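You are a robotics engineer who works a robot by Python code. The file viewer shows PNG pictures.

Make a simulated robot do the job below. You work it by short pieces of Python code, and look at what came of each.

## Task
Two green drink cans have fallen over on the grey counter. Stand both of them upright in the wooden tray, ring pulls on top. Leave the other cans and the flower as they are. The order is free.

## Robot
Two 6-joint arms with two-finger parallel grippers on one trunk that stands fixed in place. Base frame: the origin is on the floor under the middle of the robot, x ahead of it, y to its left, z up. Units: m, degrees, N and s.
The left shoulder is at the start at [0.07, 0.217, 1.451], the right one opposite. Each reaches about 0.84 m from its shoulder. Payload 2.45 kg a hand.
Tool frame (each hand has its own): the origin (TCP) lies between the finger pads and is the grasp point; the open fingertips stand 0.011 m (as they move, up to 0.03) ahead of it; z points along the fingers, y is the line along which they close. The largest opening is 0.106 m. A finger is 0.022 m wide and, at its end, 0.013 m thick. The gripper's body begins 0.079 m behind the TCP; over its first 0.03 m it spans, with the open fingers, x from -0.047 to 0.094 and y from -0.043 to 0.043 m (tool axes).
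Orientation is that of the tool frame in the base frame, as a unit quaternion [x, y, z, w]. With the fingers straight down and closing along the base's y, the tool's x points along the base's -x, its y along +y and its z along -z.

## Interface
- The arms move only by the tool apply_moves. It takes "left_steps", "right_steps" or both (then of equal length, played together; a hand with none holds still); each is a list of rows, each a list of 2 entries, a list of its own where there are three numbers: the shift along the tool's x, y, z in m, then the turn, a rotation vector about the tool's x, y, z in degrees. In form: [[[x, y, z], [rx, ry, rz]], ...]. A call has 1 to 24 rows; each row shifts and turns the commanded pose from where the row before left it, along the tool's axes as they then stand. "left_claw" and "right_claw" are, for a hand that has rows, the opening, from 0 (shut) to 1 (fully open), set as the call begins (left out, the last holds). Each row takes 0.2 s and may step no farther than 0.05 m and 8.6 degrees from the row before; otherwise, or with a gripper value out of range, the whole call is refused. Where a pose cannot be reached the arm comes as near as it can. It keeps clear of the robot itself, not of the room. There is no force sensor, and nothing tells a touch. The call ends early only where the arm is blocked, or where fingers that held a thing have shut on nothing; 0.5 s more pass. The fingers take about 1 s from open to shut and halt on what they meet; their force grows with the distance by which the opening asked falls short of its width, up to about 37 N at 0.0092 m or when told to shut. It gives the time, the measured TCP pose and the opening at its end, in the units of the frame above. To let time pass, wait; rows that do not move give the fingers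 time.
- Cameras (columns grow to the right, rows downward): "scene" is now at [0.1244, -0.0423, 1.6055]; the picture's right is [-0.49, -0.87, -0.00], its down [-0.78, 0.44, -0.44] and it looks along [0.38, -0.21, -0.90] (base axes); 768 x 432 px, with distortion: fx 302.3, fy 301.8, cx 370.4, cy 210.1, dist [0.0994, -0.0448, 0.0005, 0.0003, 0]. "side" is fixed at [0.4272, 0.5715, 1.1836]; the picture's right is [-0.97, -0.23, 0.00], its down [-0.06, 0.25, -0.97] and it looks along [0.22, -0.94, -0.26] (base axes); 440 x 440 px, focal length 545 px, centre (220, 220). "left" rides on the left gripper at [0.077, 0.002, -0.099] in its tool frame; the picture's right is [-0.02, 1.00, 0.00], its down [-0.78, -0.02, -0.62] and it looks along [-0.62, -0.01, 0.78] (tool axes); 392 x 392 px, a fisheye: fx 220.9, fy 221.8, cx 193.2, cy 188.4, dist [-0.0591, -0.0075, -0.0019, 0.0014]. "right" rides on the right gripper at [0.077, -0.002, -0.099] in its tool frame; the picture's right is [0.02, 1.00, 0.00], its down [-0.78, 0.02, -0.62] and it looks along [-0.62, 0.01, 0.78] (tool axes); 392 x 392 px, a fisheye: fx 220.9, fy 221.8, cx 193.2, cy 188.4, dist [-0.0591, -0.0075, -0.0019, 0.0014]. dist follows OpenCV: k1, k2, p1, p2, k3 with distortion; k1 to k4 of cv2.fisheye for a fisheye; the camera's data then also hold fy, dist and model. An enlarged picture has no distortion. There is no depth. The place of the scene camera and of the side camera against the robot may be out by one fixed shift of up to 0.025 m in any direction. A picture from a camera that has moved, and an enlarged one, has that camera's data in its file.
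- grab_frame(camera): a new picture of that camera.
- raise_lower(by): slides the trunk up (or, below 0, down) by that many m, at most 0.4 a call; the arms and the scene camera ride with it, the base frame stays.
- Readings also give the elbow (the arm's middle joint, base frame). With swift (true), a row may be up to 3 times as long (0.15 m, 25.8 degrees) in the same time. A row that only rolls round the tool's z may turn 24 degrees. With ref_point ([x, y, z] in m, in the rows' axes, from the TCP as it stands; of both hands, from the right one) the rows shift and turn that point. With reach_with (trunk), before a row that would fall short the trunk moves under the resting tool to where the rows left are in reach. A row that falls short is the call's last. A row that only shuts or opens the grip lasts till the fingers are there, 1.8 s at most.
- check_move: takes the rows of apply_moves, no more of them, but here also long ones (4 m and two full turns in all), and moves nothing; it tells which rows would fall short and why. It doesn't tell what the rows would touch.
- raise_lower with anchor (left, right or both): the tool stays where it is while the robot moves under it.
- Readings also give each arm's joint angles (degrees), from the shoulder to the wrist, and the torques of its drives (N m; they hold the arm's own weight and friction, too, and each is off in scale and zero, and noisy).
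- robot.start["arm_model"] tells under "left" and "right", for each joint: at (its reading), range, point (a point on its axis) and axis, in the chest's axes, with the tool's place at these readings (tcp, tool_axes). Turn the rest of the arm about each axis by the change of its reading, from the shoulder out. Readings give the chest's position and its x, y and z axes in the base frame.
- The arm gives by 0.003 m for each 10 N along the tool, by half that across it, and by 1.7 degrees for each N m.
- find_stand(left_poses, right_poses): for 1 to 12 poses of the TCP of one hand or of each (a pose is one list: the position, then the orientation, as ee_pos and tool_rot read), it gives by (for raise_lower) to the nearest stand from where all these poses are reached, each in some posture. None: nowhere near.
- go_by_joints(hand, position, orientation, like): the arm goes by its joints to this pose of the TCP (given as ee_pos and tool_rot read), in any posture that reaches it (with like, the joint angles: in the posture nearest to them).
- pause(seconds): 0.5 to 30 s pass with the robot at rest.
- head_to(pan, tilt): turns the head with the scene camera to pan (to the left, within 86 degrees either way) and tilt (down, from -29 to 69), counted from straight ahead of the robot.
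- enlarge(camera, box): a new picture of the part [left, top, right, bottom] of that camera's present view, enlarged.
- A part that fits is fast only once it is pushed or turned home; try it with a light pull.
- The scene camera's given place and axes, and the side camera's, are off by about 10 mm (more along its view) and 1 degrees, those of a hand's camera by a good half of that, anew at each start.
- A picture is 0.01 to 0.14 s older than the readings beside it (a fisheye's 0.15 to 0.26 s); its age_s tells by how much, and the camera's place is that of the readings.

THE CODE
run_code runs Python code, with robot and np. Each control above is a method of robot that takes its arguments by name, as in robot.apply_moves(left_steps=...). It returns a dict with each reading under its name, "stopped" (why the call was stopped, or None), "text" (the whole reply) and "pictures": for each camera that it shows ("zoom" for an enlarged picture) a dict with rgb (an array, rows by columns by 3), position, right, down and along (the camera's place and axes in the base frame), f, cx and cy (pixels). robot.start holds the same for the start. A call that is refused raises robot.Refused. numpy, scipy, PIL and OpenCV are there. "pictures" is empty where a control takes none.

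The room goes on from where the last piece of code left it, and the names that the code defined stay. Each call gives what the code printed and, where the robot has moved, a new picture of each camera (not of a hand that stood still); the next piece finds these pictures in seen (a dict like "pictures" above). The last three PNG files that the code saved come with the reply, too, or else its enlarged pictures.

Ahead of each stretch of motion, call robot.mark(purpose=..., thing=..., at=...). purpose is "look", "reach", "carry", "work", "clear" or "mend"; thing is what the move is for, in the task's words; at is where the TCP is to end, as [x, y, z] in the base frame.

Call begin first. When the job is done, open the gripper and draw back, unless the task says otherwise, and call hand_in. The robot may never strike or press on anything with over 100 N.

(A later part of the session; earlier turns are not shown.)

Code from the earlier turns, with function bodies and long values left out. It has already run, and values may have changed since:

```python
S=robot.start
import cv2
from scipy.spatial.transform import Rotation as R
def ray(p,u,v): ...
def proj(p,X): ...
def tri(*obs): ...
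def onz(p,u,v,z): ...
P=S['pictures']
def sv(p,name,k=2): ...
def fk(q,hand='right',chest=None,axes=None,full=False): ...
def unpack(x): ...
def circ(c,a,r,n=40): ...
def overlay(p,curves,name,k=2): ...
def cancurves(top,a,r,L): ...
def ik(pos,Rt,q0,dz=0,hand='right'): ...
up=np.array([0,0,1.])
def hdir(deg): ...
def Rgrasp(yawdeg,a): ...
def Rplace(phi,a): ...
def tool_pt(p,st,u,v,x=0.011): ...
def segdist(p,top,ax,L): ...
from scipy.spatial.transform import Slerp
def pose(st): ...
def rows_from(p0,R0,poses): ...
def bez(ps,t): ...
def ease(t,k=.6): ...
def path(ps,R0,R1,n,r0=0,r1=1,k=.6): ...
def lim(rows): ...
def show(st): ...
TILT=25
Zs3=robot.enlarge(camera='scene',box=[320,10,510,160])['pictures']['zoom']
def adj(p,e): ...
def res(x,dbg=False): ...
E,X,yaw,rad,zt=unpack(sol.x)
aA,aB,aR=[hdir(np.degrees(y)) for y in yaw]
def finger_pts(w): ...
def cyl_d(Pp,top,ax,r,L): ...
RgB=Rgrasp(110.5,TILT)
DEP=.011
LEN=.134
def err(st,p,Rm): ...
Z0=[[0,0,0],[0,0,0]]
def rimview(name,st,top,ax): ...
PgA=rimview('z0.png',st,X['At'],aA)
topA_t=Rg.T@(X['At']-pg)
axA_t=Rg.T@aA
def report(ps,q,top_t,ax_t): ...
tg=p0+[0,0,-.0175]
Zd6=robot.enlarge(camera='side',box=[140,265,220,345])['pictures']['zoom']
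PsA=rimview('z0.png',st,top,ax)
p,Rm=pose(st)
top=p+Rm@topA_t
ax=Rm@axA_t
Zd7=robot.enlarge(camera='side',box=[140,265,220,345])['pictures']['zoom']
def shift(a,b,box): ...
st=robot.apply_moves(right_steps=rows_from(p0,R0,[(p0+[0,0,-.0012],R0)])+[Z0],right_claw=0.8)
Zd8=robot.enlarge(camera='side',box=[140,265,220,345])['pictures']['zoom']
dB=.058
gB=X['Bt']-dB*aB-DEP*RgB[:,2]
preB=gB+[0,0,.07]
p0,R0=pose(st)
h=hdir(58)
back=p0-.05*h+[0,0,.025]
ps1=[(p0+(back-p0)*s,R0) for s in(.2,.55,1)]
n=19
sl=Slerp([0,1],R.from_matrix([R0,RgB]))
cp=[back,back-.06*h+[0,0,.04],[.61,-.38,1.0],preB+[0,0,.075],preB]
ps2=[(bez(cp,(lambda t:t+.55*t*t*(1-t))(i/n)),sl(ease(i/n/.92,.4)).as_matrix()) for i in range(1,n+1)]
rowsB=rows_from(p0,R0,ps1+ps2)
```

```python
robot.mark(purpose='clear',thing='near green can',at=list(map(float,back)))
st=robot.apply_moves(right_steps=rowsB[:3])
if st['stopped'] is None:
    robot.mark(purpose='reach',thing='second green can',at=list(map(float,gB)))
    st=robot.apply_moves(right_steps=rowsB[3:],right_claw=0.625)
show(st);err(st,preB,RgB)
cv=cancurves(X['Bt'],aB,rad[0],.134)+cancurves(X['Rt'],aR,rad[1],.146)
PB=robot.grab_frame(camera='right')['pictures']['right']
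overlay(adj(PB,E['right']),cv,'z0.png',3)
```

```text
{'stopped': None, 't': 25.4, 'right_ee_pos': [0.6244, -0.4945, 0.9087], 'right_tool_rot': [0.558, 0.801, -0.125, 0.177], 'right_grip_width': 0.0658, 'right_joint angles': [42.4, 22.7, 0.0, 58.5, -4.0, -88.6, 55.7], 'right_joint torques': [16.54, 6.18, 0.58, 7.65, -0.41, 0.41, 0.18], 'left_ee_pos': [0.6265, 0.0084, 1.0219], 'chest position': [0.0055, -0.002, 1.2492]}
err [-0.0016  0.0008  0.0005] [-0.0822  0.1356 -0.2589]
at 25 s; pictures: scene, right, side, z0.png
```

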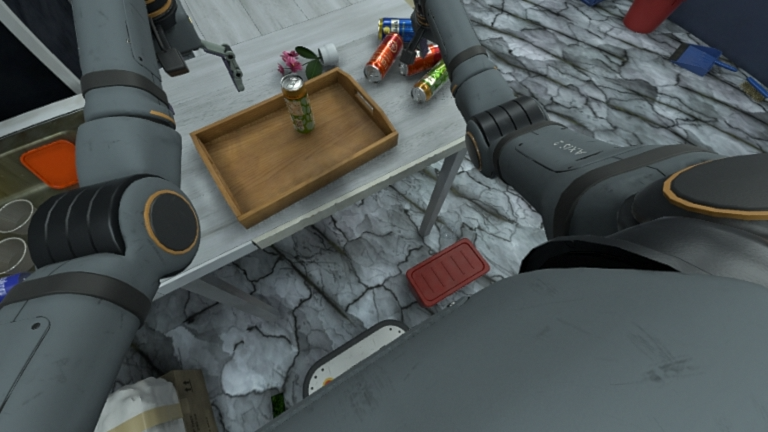

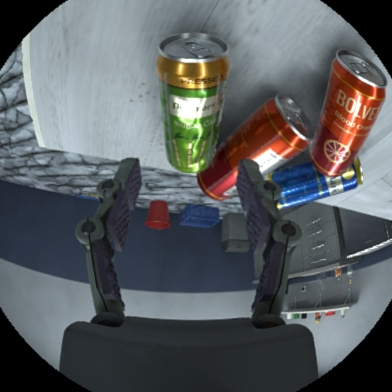

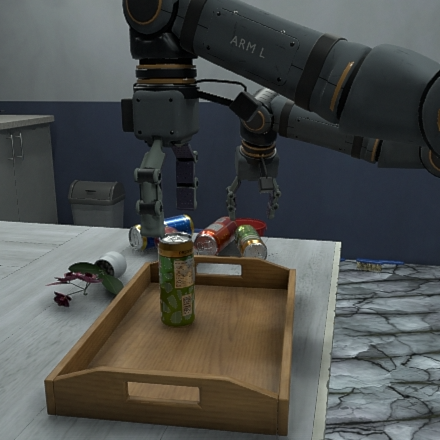

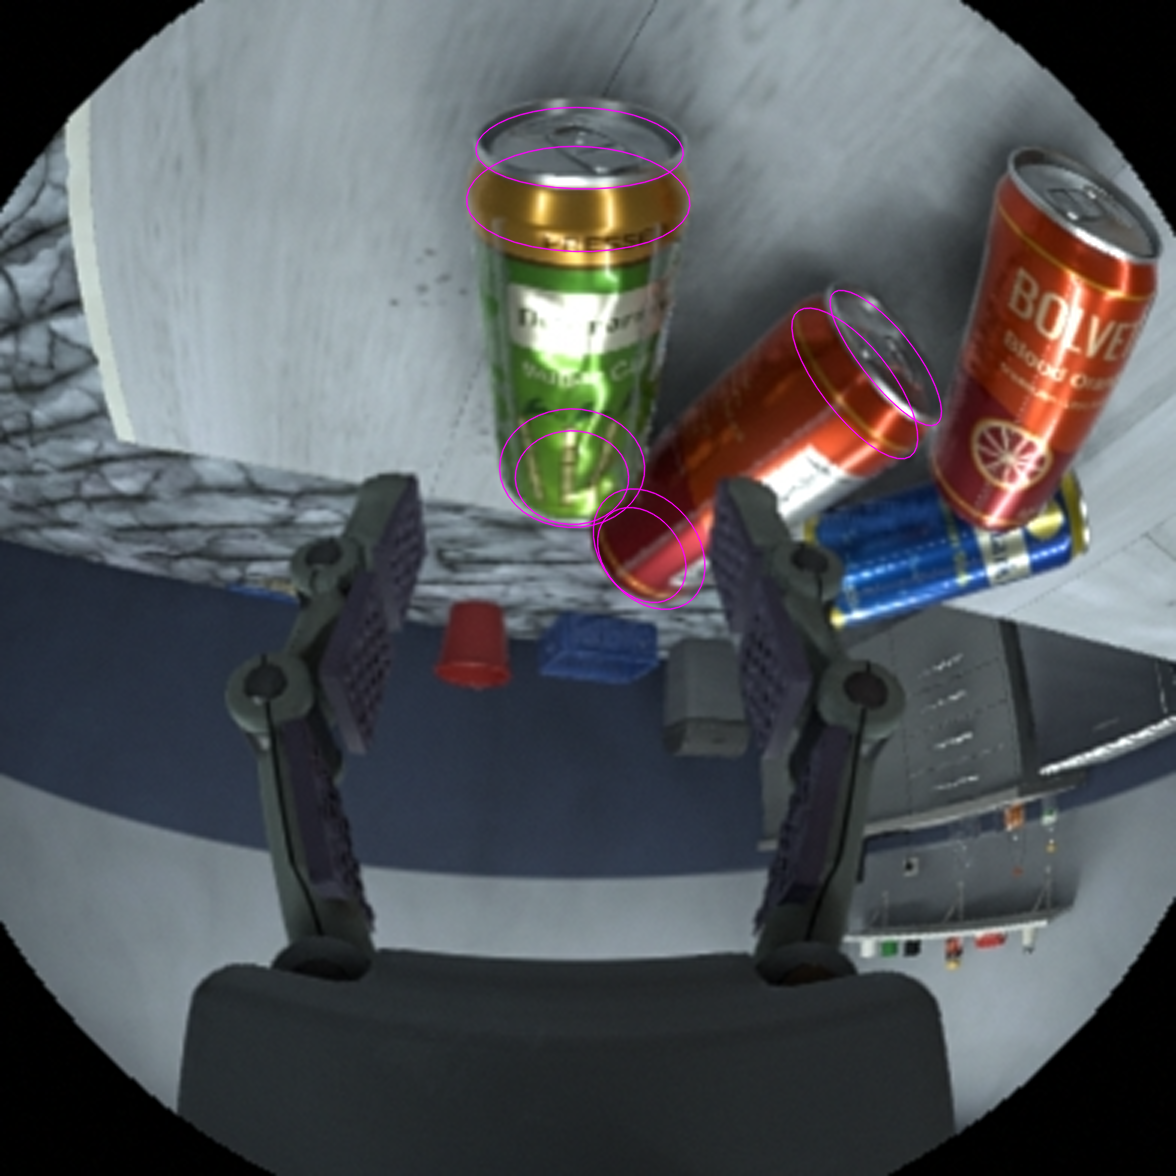

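```python
p0,R0=pose(st)
tg=np.array([p0[0]+.0002,p0[1],gB[2]])
robot.mark(purpose='reach',thing='second green can',at=list(map(float,tg)))
st=robot.apply_moves(right_steps=rows_from(p0,R0,path([p0,tg],R0,R0,5,k=.8)));show(st);err(st,gB,RgB)
PB2=robot.grab_frame(camera='right')['pictures']['right']
overlay(adj(PB2,E['right']),cv,'z0.png',3)
```

```text
{'stopped': None, 't': 26.9, 'right_ee_pos': [0.6257, -0.4947, 0.8383], 'right_tool_rot': [0.558, 0.801, -0.124, 0.178], 'right_grip_width': 0.0658, 'right_joint angles': [42.1, 20.6, 0.0, 46.9, -5.9, -76.9, 58.1], 'right_joint torques': [16.92, 6.18, 0.54, 7.55, -0.54, 0.39, 0.11], 'left_ee_pos': [0.6264, 0.0084, 1.0219], 'chest position': [0.0054, -0.0019, 1.2492]}
err [-0.0003  0.0006  0.0001] [-0.054  -0.0201 -0.2244]
at 27 s; pictures: scene, right, side, z0.png
```

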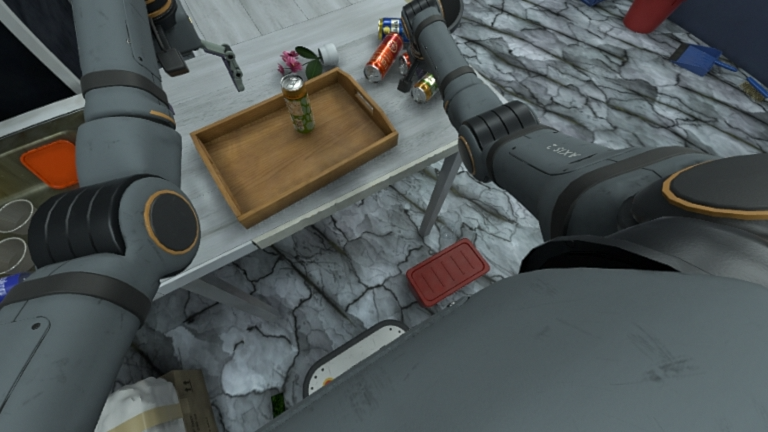

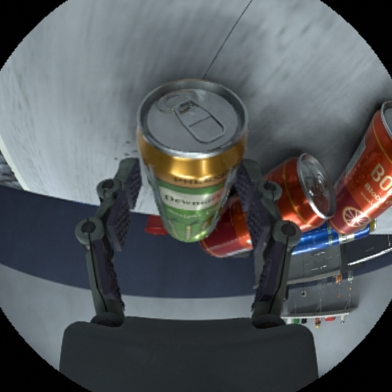

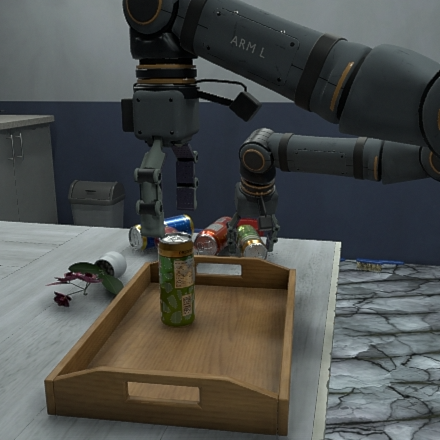

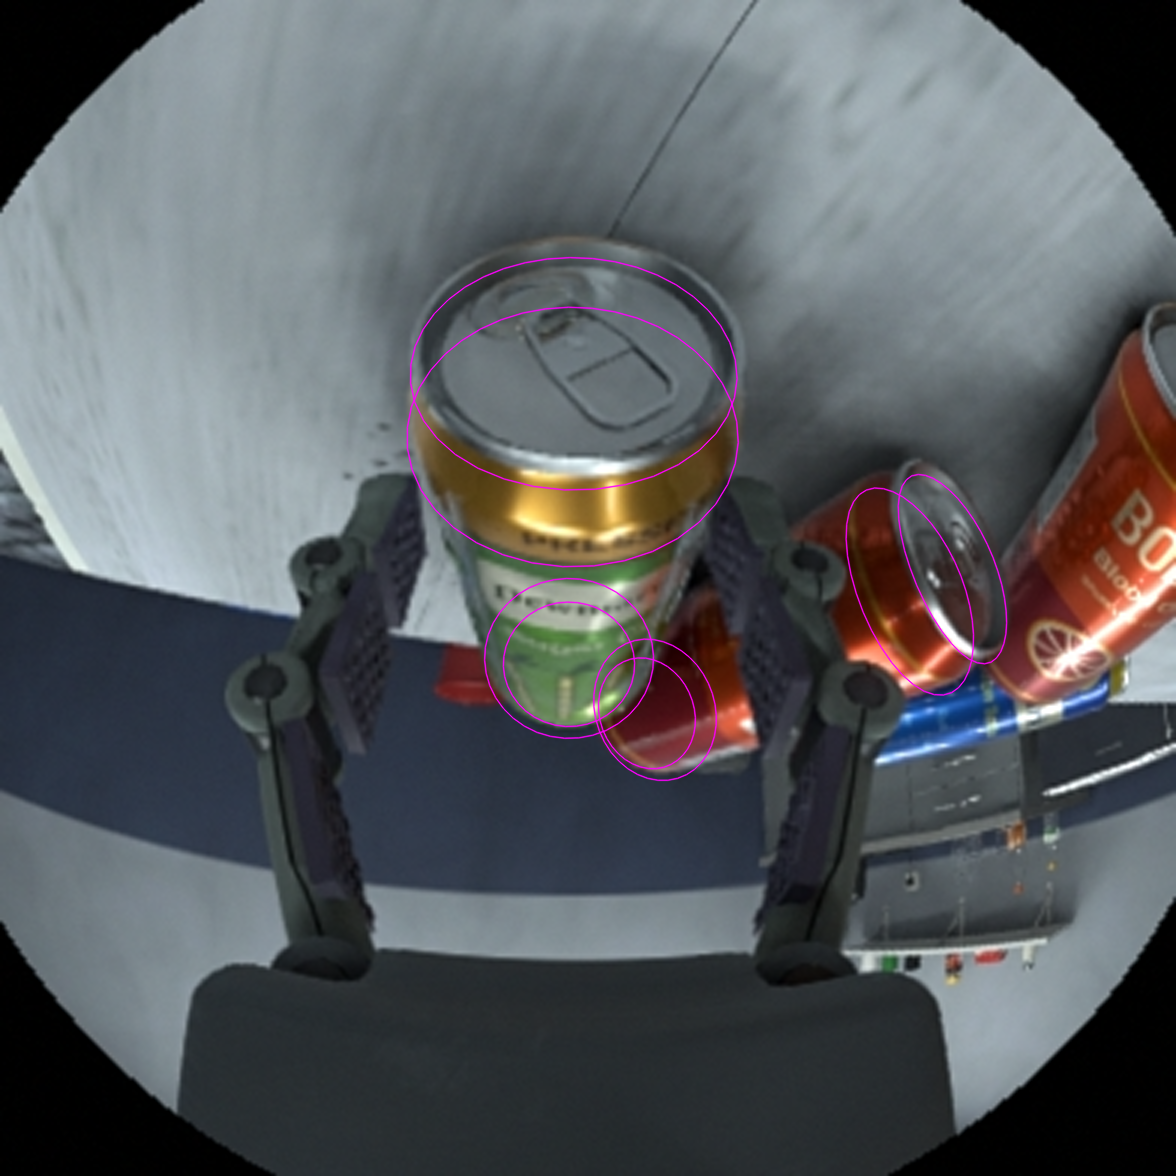

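```python
st=robot.apply_moves(right_steps=[Z0],right_claw=0.40);show(st)
pg,Rg=pose(st)
topB_t=RgB.T@(X['Bt']-[0,0,.0015]-gB);topB_t[1]=0;axB_t=Rg.T@aB;axB_t[1]=0;axB_t/=np.linalg.norm(axB_t);print(topB_t,axB_t)
ZF=.8068
RpB=Rplace(60,TILT)
RpB=R.from_rotvec(np.cross(RpB@axB_t,up)).as_matrix()@RpB
baseB=np.array([.582,-.18,ZF])
plB=baseB-RpB@(topB_t-LEN*axB_t);abB=plB+[0,0,.015];print(plB)
psB=path([pg,pg+[-.015,.01,.17],[.595,-.42,1.0],[.577,-.25,.99],abB+[0,0,.06],abB],Rg,RpB,22,r0=.12,r1=.88)
rowsC=rows_from(pg,Rg,psB);print(lim(rowsC),robot.check_move(right_steps=rowsC)['text'])
report(psB,st['right_joint angles'],topB_t,axB_t)
PgB=rimview('z0.png',st,pg+Rg@topB_t,Rg@axB_t)
```

```text
{'stopped': None, 't': 27.9, 'right_ee_pos': [0.6256, -0.4944, 0.8384], 'right_tool_rot': [0.558, 0.801, -0.124, 0.177], 'right_grip_width': 0.0515, 'right_joint angles': [42.1, 20.7, 0.0, 46.9, -5.8, -76.9, 58.0], 'right_joint torques': [16.95, 6.97, 0.47, 7.29, -0.64, 0.2, 0.14], 'left_ee_pos': [0.6265, 0.0086, 1.0219], 'chest position': [0.0054, -0.0017, 1.2492]}
[ 0.0532  0.     -0.0122] [ 0.9066  0.     -0.4221]
[ 0.5763 -0.1899  0.8874]
(np.float64(0.028314791743738264), np.float64(7.189692011869161)) every row is in reach
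[ 0.624 -0.493  0.856] bottom [ 0.652 -0.569  0.845] cam [ 0.581 -0.377  0.898] [ 43.  21.   0.  48.  -6. -79.  58.] 0.0
[ 0.622 -0.49   0.877] bottom [ 0.65  -0.566  0.865] cam [ 0.579 -0.375  0.919] [ 42.  21.   0.  53.  -5. -83.  57.] 0.0
[ 0.619 -0.486  0.899] bottom [ 0.646 -0.562  0.886] cam [ 0.578 -0.371  0.943] [ 42.  22.   0.  58.  -3. -88.  57.] 0.0
[ 0.616 -0.479  0.92 ] bottom [ 0.641 -0.554  0.902] cam [ 0.578 -0.366  0.972] [ 42.  24.   0.  61.   1. -93.  58.] 0.0
[ 0.613 -0.469  0.939] bottom [ 0.635 -0.543  0.915] cam [ 0.578 -0.359  1.   ] [ 43.  25.   0.  63.   6. -97.  60.] 0.0
[ 0.609 -0.455  0.955] bottom [ 0.629 -0.528  0.925] cam [ 0.577 -0.35   1.025] [  44.   26.    0.   65.   12. -101.   64.] 0.0
[ 0.605 -0.437  0.968] bottom [ 0.622 -0.507  0.931] cam [ 0.577 -0.338  1.048] [  44.   27.    0.   67.   18. -105.   68.] 0.0
[ 0.601 -0.416  0.977] bottom [ 0.616 -0.482  0.933] cam [ 0.577 -0.325  1.067] [  43.   28.    0.   70.   25. -107.   74.] 0.0
[ 0.597 -0.391  0.982] bottom [ 0.609 -0.453  0.931] cam [ 0.576 -0.309  1.081] [  42.   29.    0.   73.   32. -108.   81.] 0.0
[ 0.593 -0.364  0.985] bottom [ 0.603 -0.421  0.927] cam [ 0.574 -0.293  1.092] [  40.   29.    0.   76.   40. -108.   88.] 0.0
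[ 0.589 -0.336  0.984] bottom [ 0.597 -0.386  0.92 ] cam [ 0.573 -0.277  1.099] [  37.   29.    0.   79.   47. -106.   95.] 0.0
[ 0.586 -0.308  0.981] bottom [ 0.592 -0.351  0.912] cam [ 0.571 -0.262  1.102] [  34.   29.    0.   82.   54. -103.  101.] 0.0
[ 0.583 -0.282  0.977] bottom [ 0.588 -0.316  0.903] cam [ 0.569 -0.249  1.102] [ 30.  29.   0.  85.  59. -98. 106.] 0.0
[ 0.581 -0.258  0.97 ] bottom [ 0.585 -0.284  0.893] cam [ 0.567 -0.238  1.098] [ 26.  29.   0.  87.  64. -93. 110.] 0.0
[ 0.579 -0.238  0.963] bottom [ 0.583 -0.256  0.883] cam [ 0.564 -0.231  1.092] [ 23.  28.   0.  88.  68. -88. 113.] 0.0
[ 0.578 -0.221  0.954] bottom [ 0.582 -0.232  0.873] cam [ 0.562 -0.226  1.083] [ 20.  28.   0.  89.  72. -82. 114.] 0.0
[ 0.577 -0.209  0.945] bottom [ 0.581 -0.212  0.863] cam [ 0.56  -0.225  1.073] [ 17.  27.   0.  89.  76. -77. 114.] 0.0
[ 0.577 -0.2    0.935] bottom [ 0.582 -0.197  0.854] cam [ 0.558 -0.226  1.061] [ 14.  26.   0.  88.  79. -73. 113.] 0.0
[ 0.576 -0.194  0.926] bottom [ 0.582 -0.186  0.845] cam [ 0.556 -0.228  1.05 ] [ 13.  25.   0.  87.  82. -70. 112.] 0.0
[ 0.576 -0.191  0.917] bottom [ 0.582 -0.182  0.836] cam [ 0.555 -0.228  1.04 ] [ 12.  24.   0.  85.  83. -69. 110.] 0.0
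[ 0.576 -0.19   0.909] bottom [ 0.582 -0.18   0.828] cam [ 0.555 -0.226  1.032] [ 12.  24.   0.  84.  83. -68. 109.] 0.0
[ 0.576 -0.19   0.902] bottom [ 0.582 -0.18   0.822] cam [ 0.555 -0.226  1.026] [ 12.  23.   0.  83.  83. -68. 108.] 0.0
at 28 s; pictures: scene, right, side, z0.png
```

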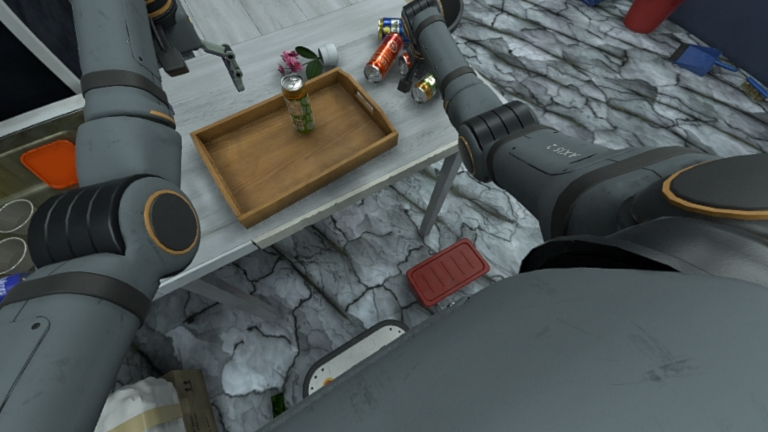

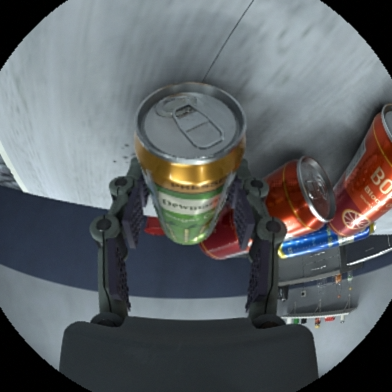

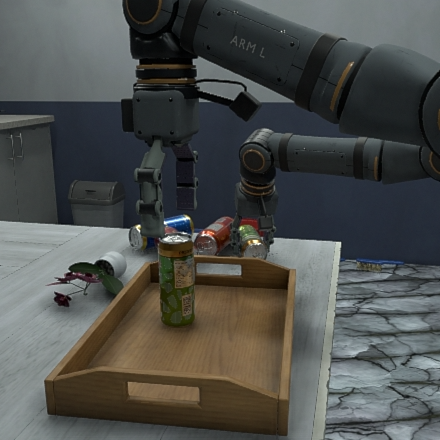

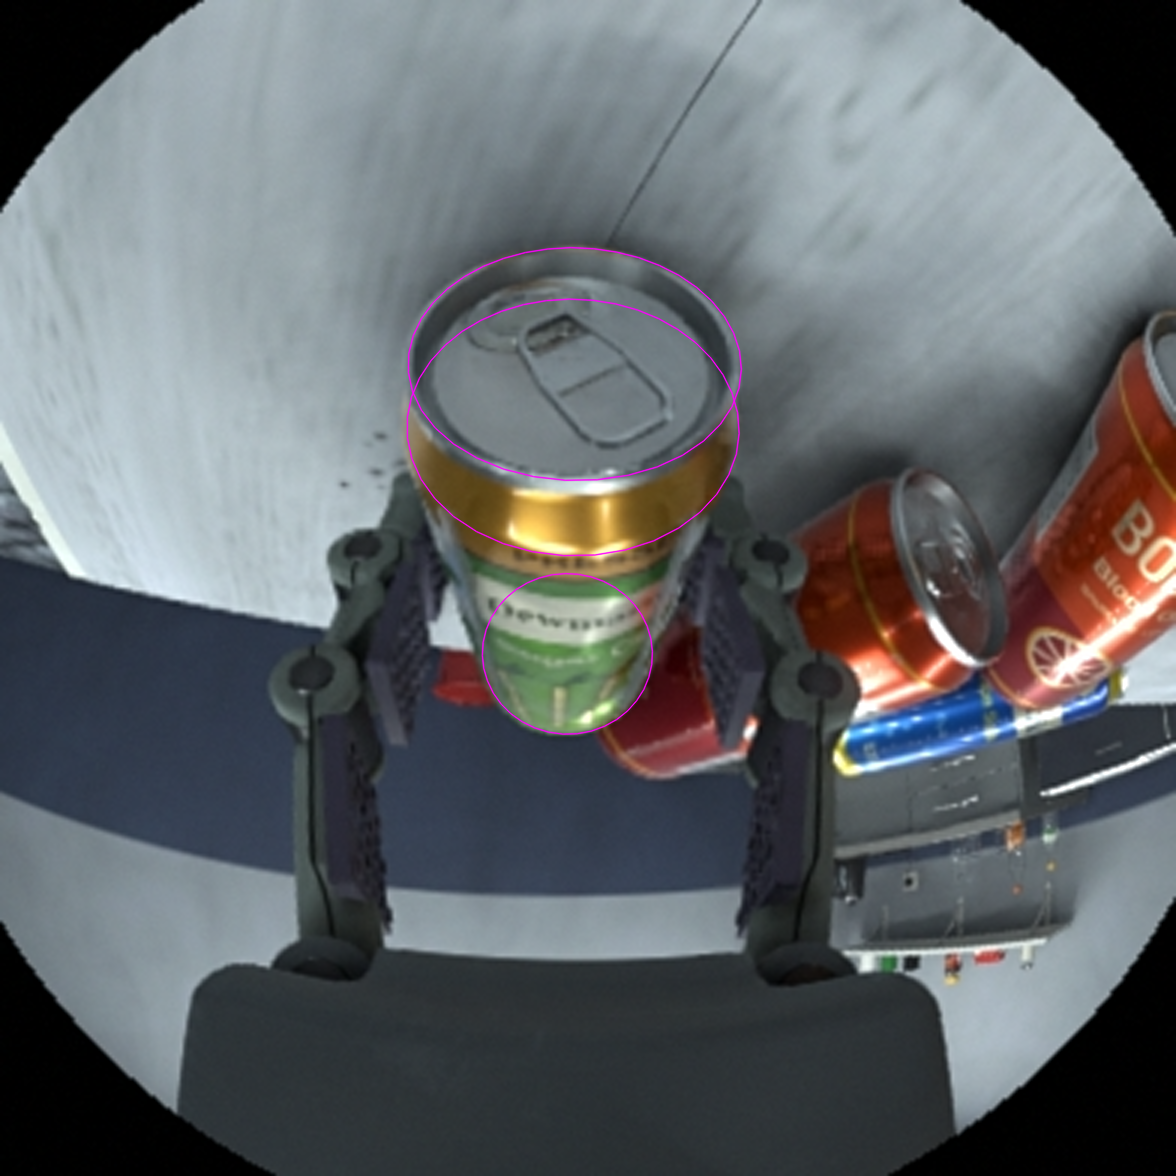

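```python
robot.mark(purpose='carry',thing='second green can',at=list(map(float,plB)))
st=robot.apply_moves(right_steps=rowsC);show(st);err(st,abB,RpB)
p,Rm=pose(st);top=p+Rm@topB_t;ax=Rm@axB_t;print(top-LEN*ax,ax)
PhB=rimview('z0.png',st,top,ax)
g=robot.enlarge(camera='side',box=[140,190,300,350]);Zd9=g['pictures']['zoom'];print(g.get('right_ee_pos'))
cv=cancurves(top,ax,.0262,LEN)+cancurves(np.array([.675,-.1555,ZF+LEN]),up,.0262,LEN)
overlay(adj(Zd9,E['side']),cv,'z1.png',2.5)
def tcp_from_cam(pic):
    B=np.stack([pic['right'],pic['down'],pic['along']],1);B0=np.stack([P['right'][k] for k in('right','down','along')],1)
    return pic['position']+B@B0.T@(np.array(S['right_ee_pos'])-P['right']['position'])
print(tcp_from_cam(PhB),tcp_from_cam(PsA),tcp_from_cam(PgA),tcp_from_cam(PgB))
```

```text
{'stopped': None, 't': 32.8, 'right_ee_pos': [0.5762, -0.1882, 0.9034], 'right_tool_rot': [0.731, 0.422, 0.466, -0.266], 'right_grip_width': 0.0515, 'right_joint angles': [10.9, 23.6, 0.0, 85.3, 82.8, -67.7, 108.8], 'right_joint torques': [13.41, 4.99, 0.52, 8.44, 1.55, 0.55, 0.14], 'left_ee_pos': [0.6265, 0.0083, 1.0218], 'chest position': [0.0051, -0.0018, 1.2492]}
err [-0.0001  0.0017  0.001 ] [-0.2532 -0.1453 -0.166 ]
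[ 0.5822 -0.1787  0.8227] [-0.0025  0.0044  1.    ]
None
[ 0.5769 -0.1893  0.9018] [ 0.6699 -0.1654  0.8833] [ 0.553  -0.5437  0.8385] [ 0.6262 -0.4947  0.8388]
at 33 s; pictures: scene, right, side, z0.png, z1.png
```

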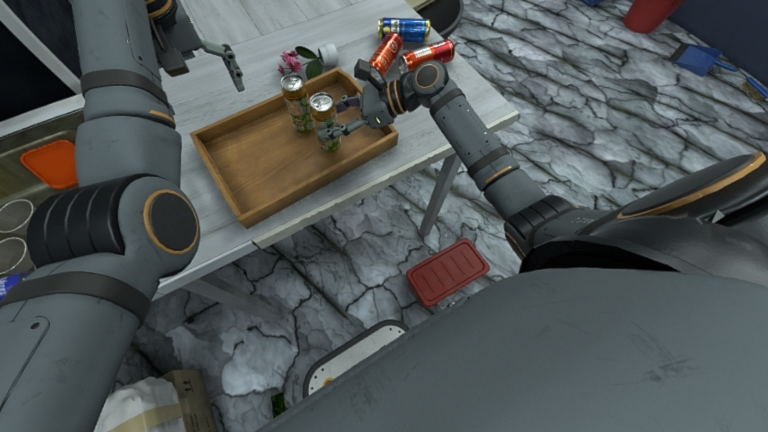

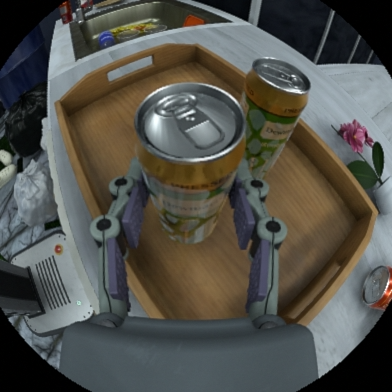

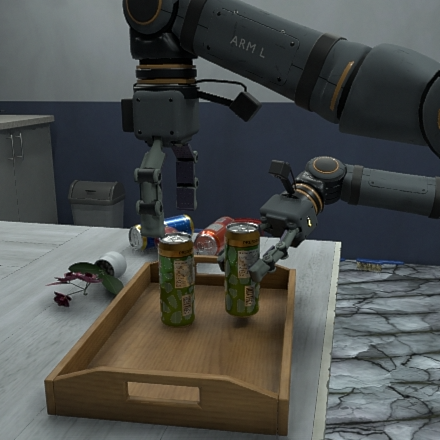

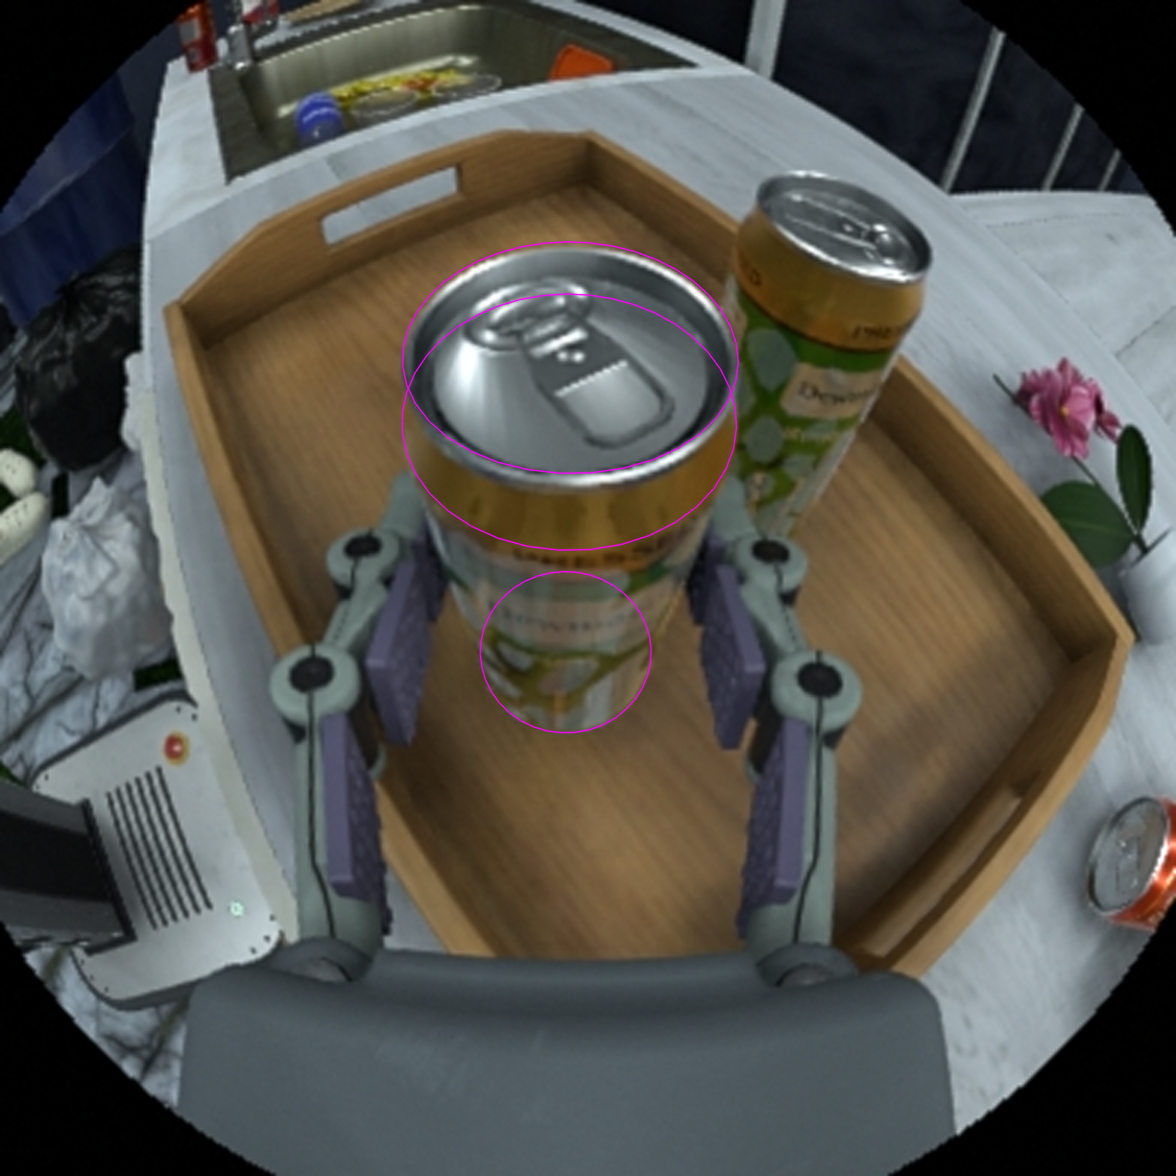

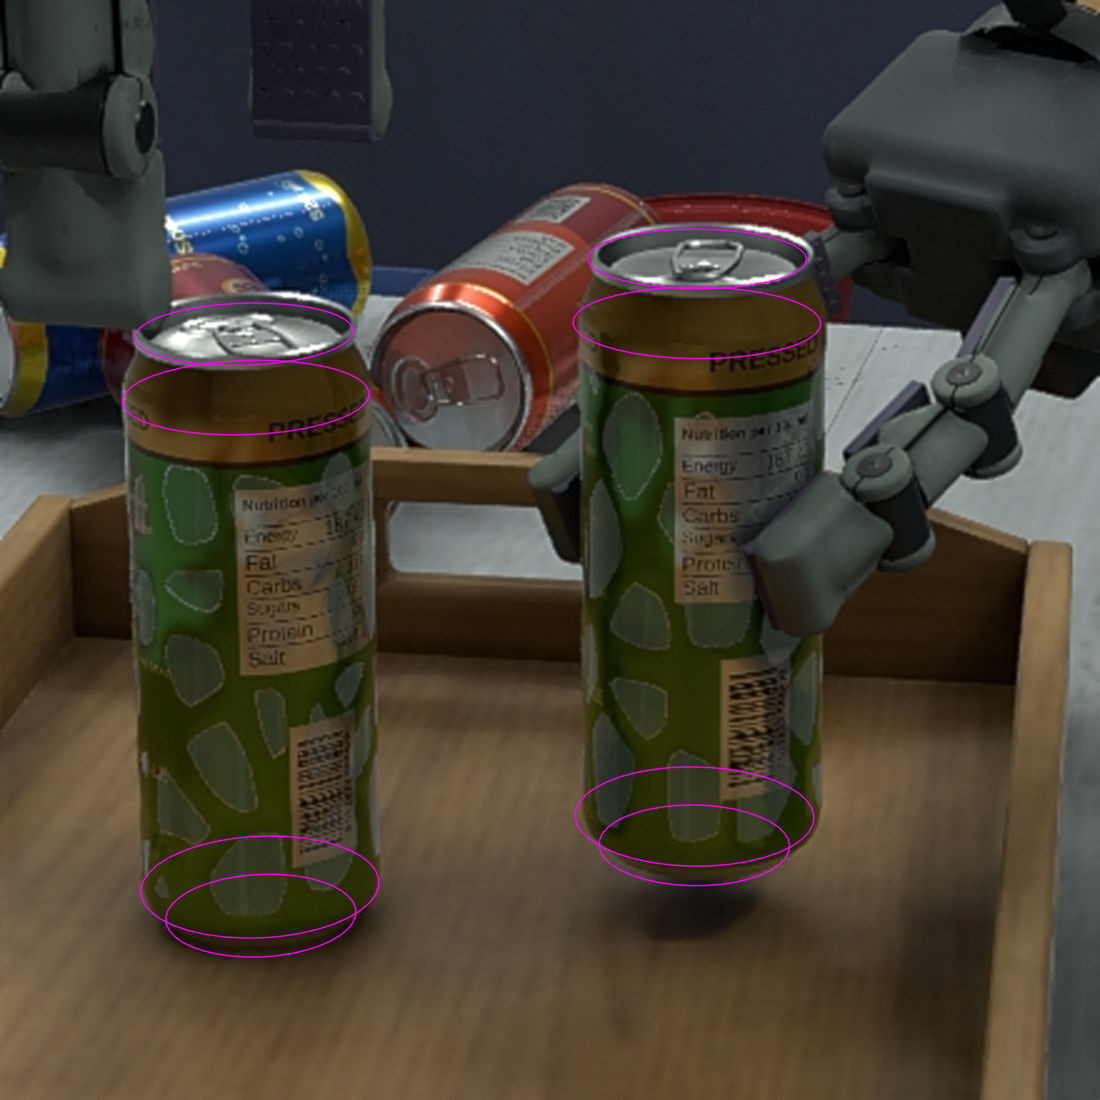

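```python
p0,R0=pose(st)
robot.mark(purpose='carry',thing='second green can',at=list(map(float,p0+[0,0,-.016])))
st=robot.apply_moves(right_steps=rows_from(p0,R0,[(p0+[0,0,-d],R0) for d in(.0065,.0115,.0145,.016)]));show(st)
p,Rm=pose(st);top=p+Rm@topB_t;ax=Rm@axB_t;print(top-LEN*ax,ax)
Zd10=robot.enlarge(camera='side',box=[150,240,275,345])['pictures']['zoom'];sv(Zd10,'z1.png',2.5)
```

```text
{'stopped': None, 't': 33.9, 'right_ee_pos': [0.5755, -0.1903, 0.8883], 'right_tool_rot': [0.73, 0.421, 0.467, -0.266], 'right_grip_width': 0.0515, 'right_joint angles': [10.9, 22.8, 0.0, 83.0, 83.2, -67.3, 106.1], 'right_joint torques': [11.43, 5.21, 1.06, 6.81, 0.71, 0.24, 0.05], 'left_ee_pos': [0.6251, 0.008, 1.0203], 'chest position': [0.0033, -0.0013, 1.2494]}
[ 0.5816 -0.1806  0.8077] [-0.0044  0.0021  1.    ]
at 34 s; pictures: scene, right, side, z1.png
```

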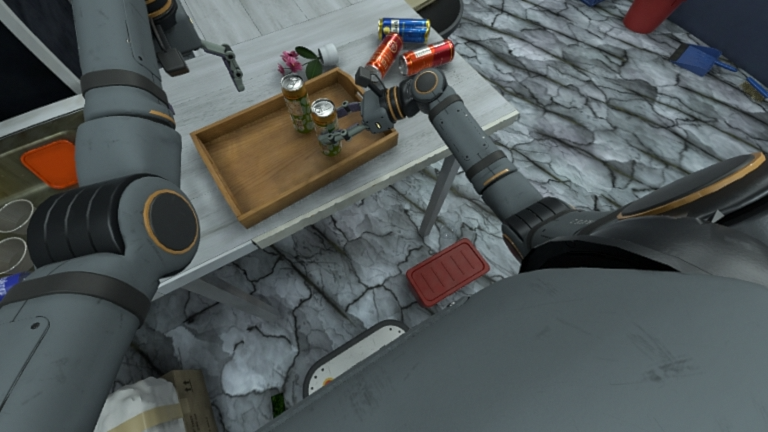

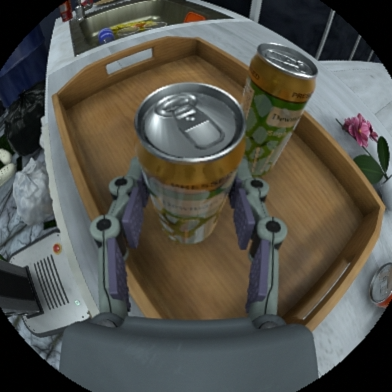

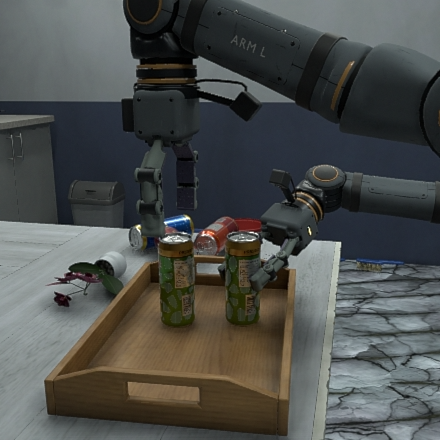

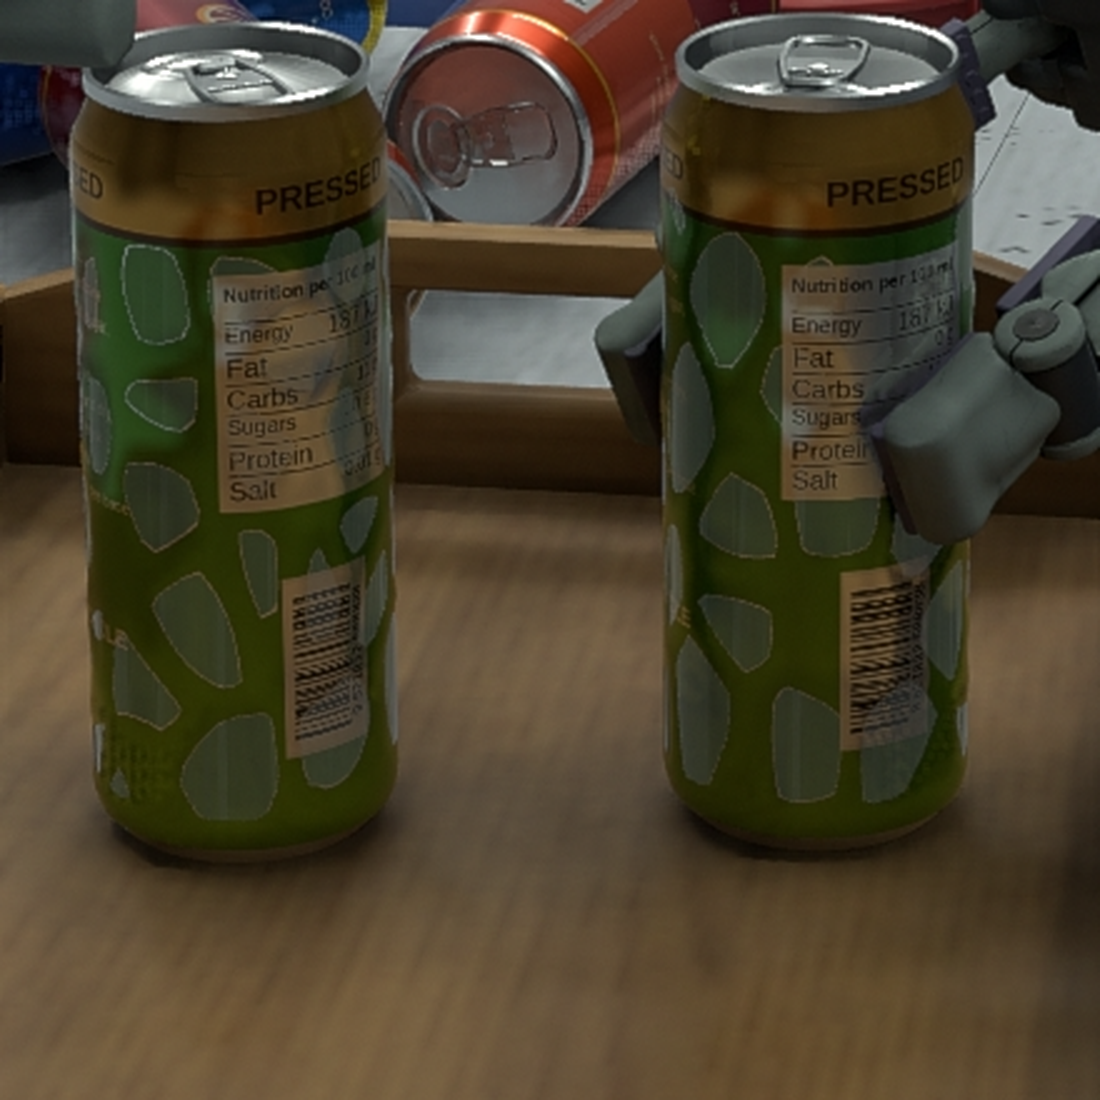

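```python
p0,R0=pose(st);h=hdir(60)
end=p0-.13*h+[0,0,.10]
rows=rows_from(p0,R0,path([p0,p0-.08*h+[0,0,.035],end],R0,R0,7))
ck=robot.check_move(right_steps=rows)['text'];print(lim(rows),ck)
robot.mark(purpose='clear',thing='second green can',at=list(map(float,end)))
st=robot.apply_moves(right_steps=[Z0],right_claw=1.0);print(st['right_grip_width'])
if st['right_grip_width']>.08 and 'every row' in ck:
    st=robot.apply_moves(right_steps=rows);show(st)
Ze=robot.enlarge(camera='scene',box=[320,10,510,160])['pictures']['zoom']
Zf=robot.enlarge(camera='side',box=[40,190,320,360])['pictures']['zoom']
Zg=robot.enlarge(camera='scene',box=[180,35,410,240])['pictures']['zoom']
sv(np.vstack([Zs3['rgb'],Ze['rgb']]),'z0.png',1.4);sv(Zf,'z1.png',2);sv(Zg,'z2.png',1.5)
```

```text
(np.float64(0.03031595668217843), np.float64(0.0)) every row is in reach
0.1055
{'stopped': None, 't': 37.9, 'right_ee_pos': [0.5108, -0.3048, 0.9858], 'right_tool_rot': [0.73, 0.422, 0.466, -0.269], 'right_grip_width': 0.1055, 'right_joint angles': [-5.3, 61.9, 0.0, 96.3, 123.2, -56.9, 104.1], 'right_joint torques': [8.57, 12.77, 0.77, 3.86, 1.16, 0.37, 0.09], 'left_ee_pos': [0.627, 0.0078, 1.021], 'chest position': [0.0047, -0.0014, 1.2489]}
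at 38 s; pictures: scene, right, side, z0.png, z1.png, z2.png
```

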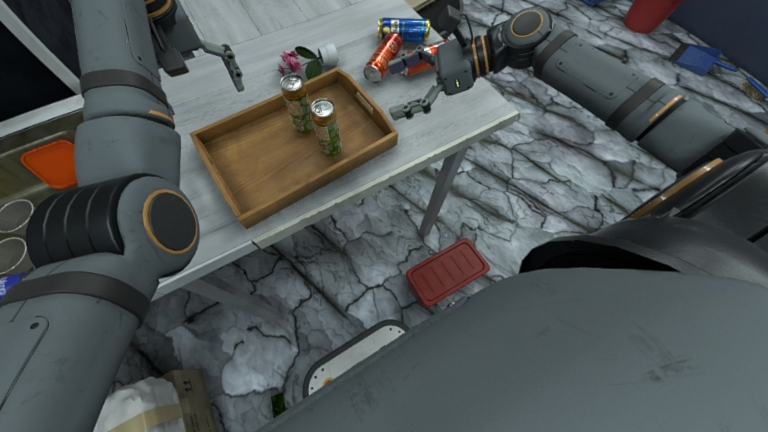

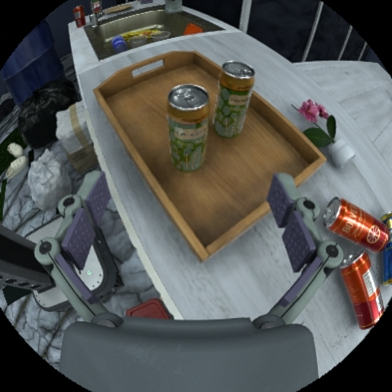

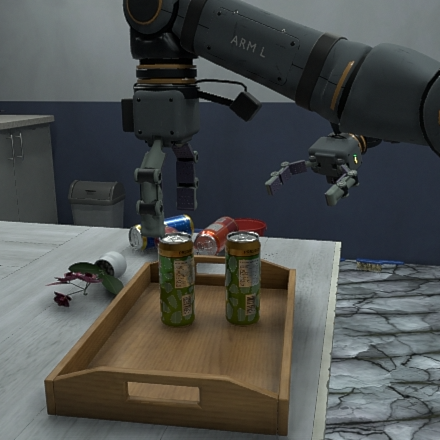

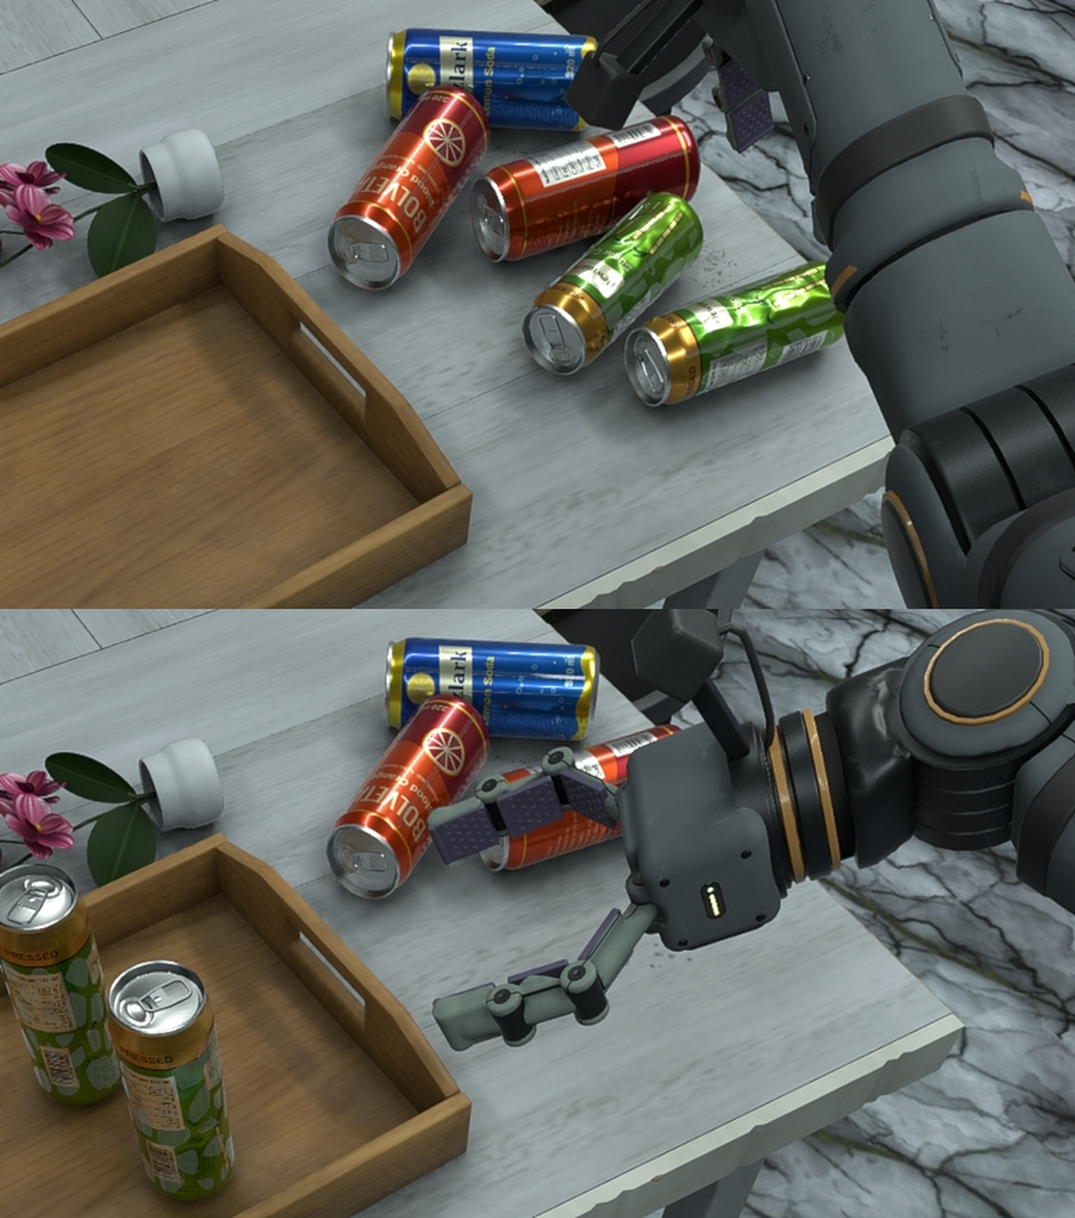

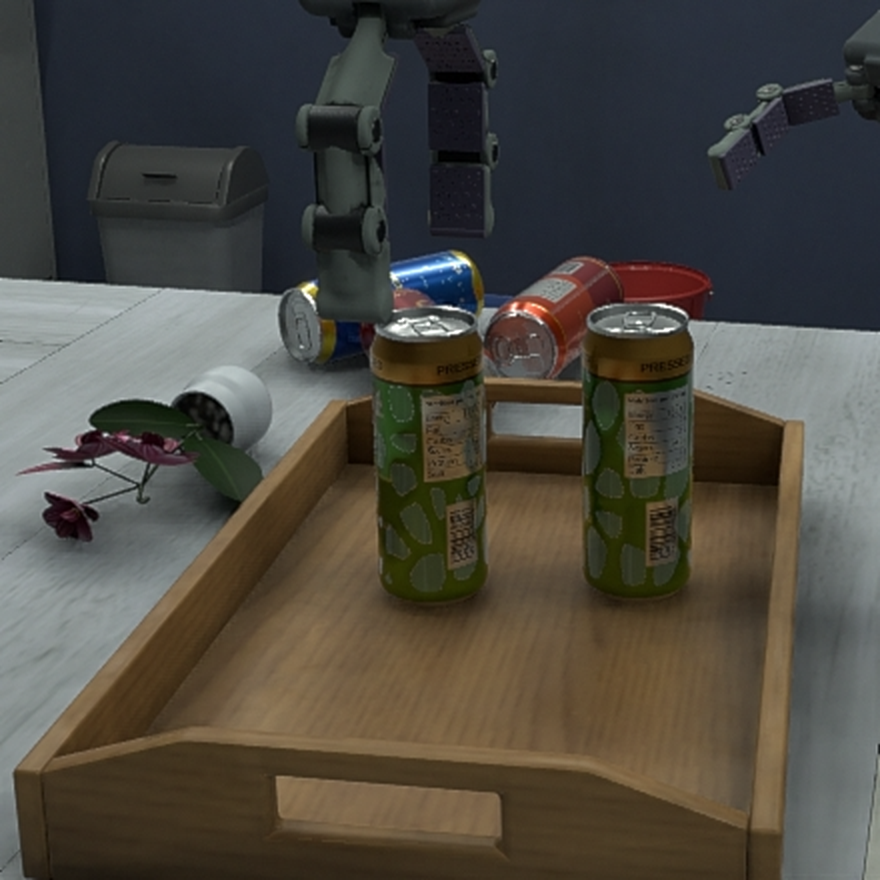

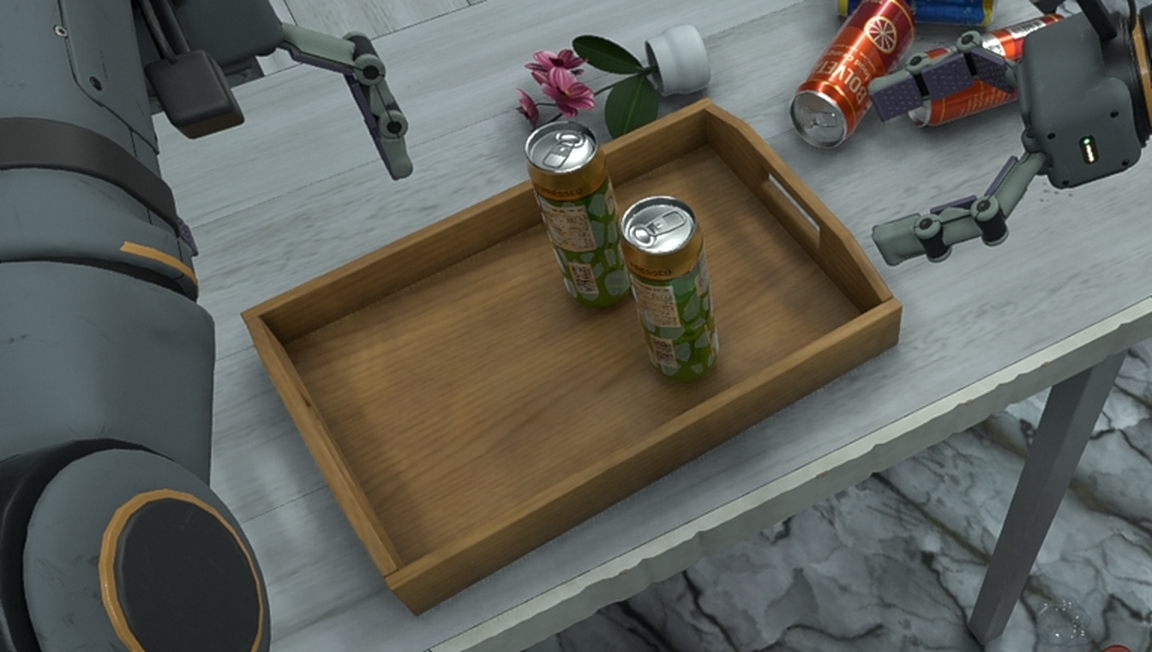

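Request:
hand_in()

```text
Handed in.
```

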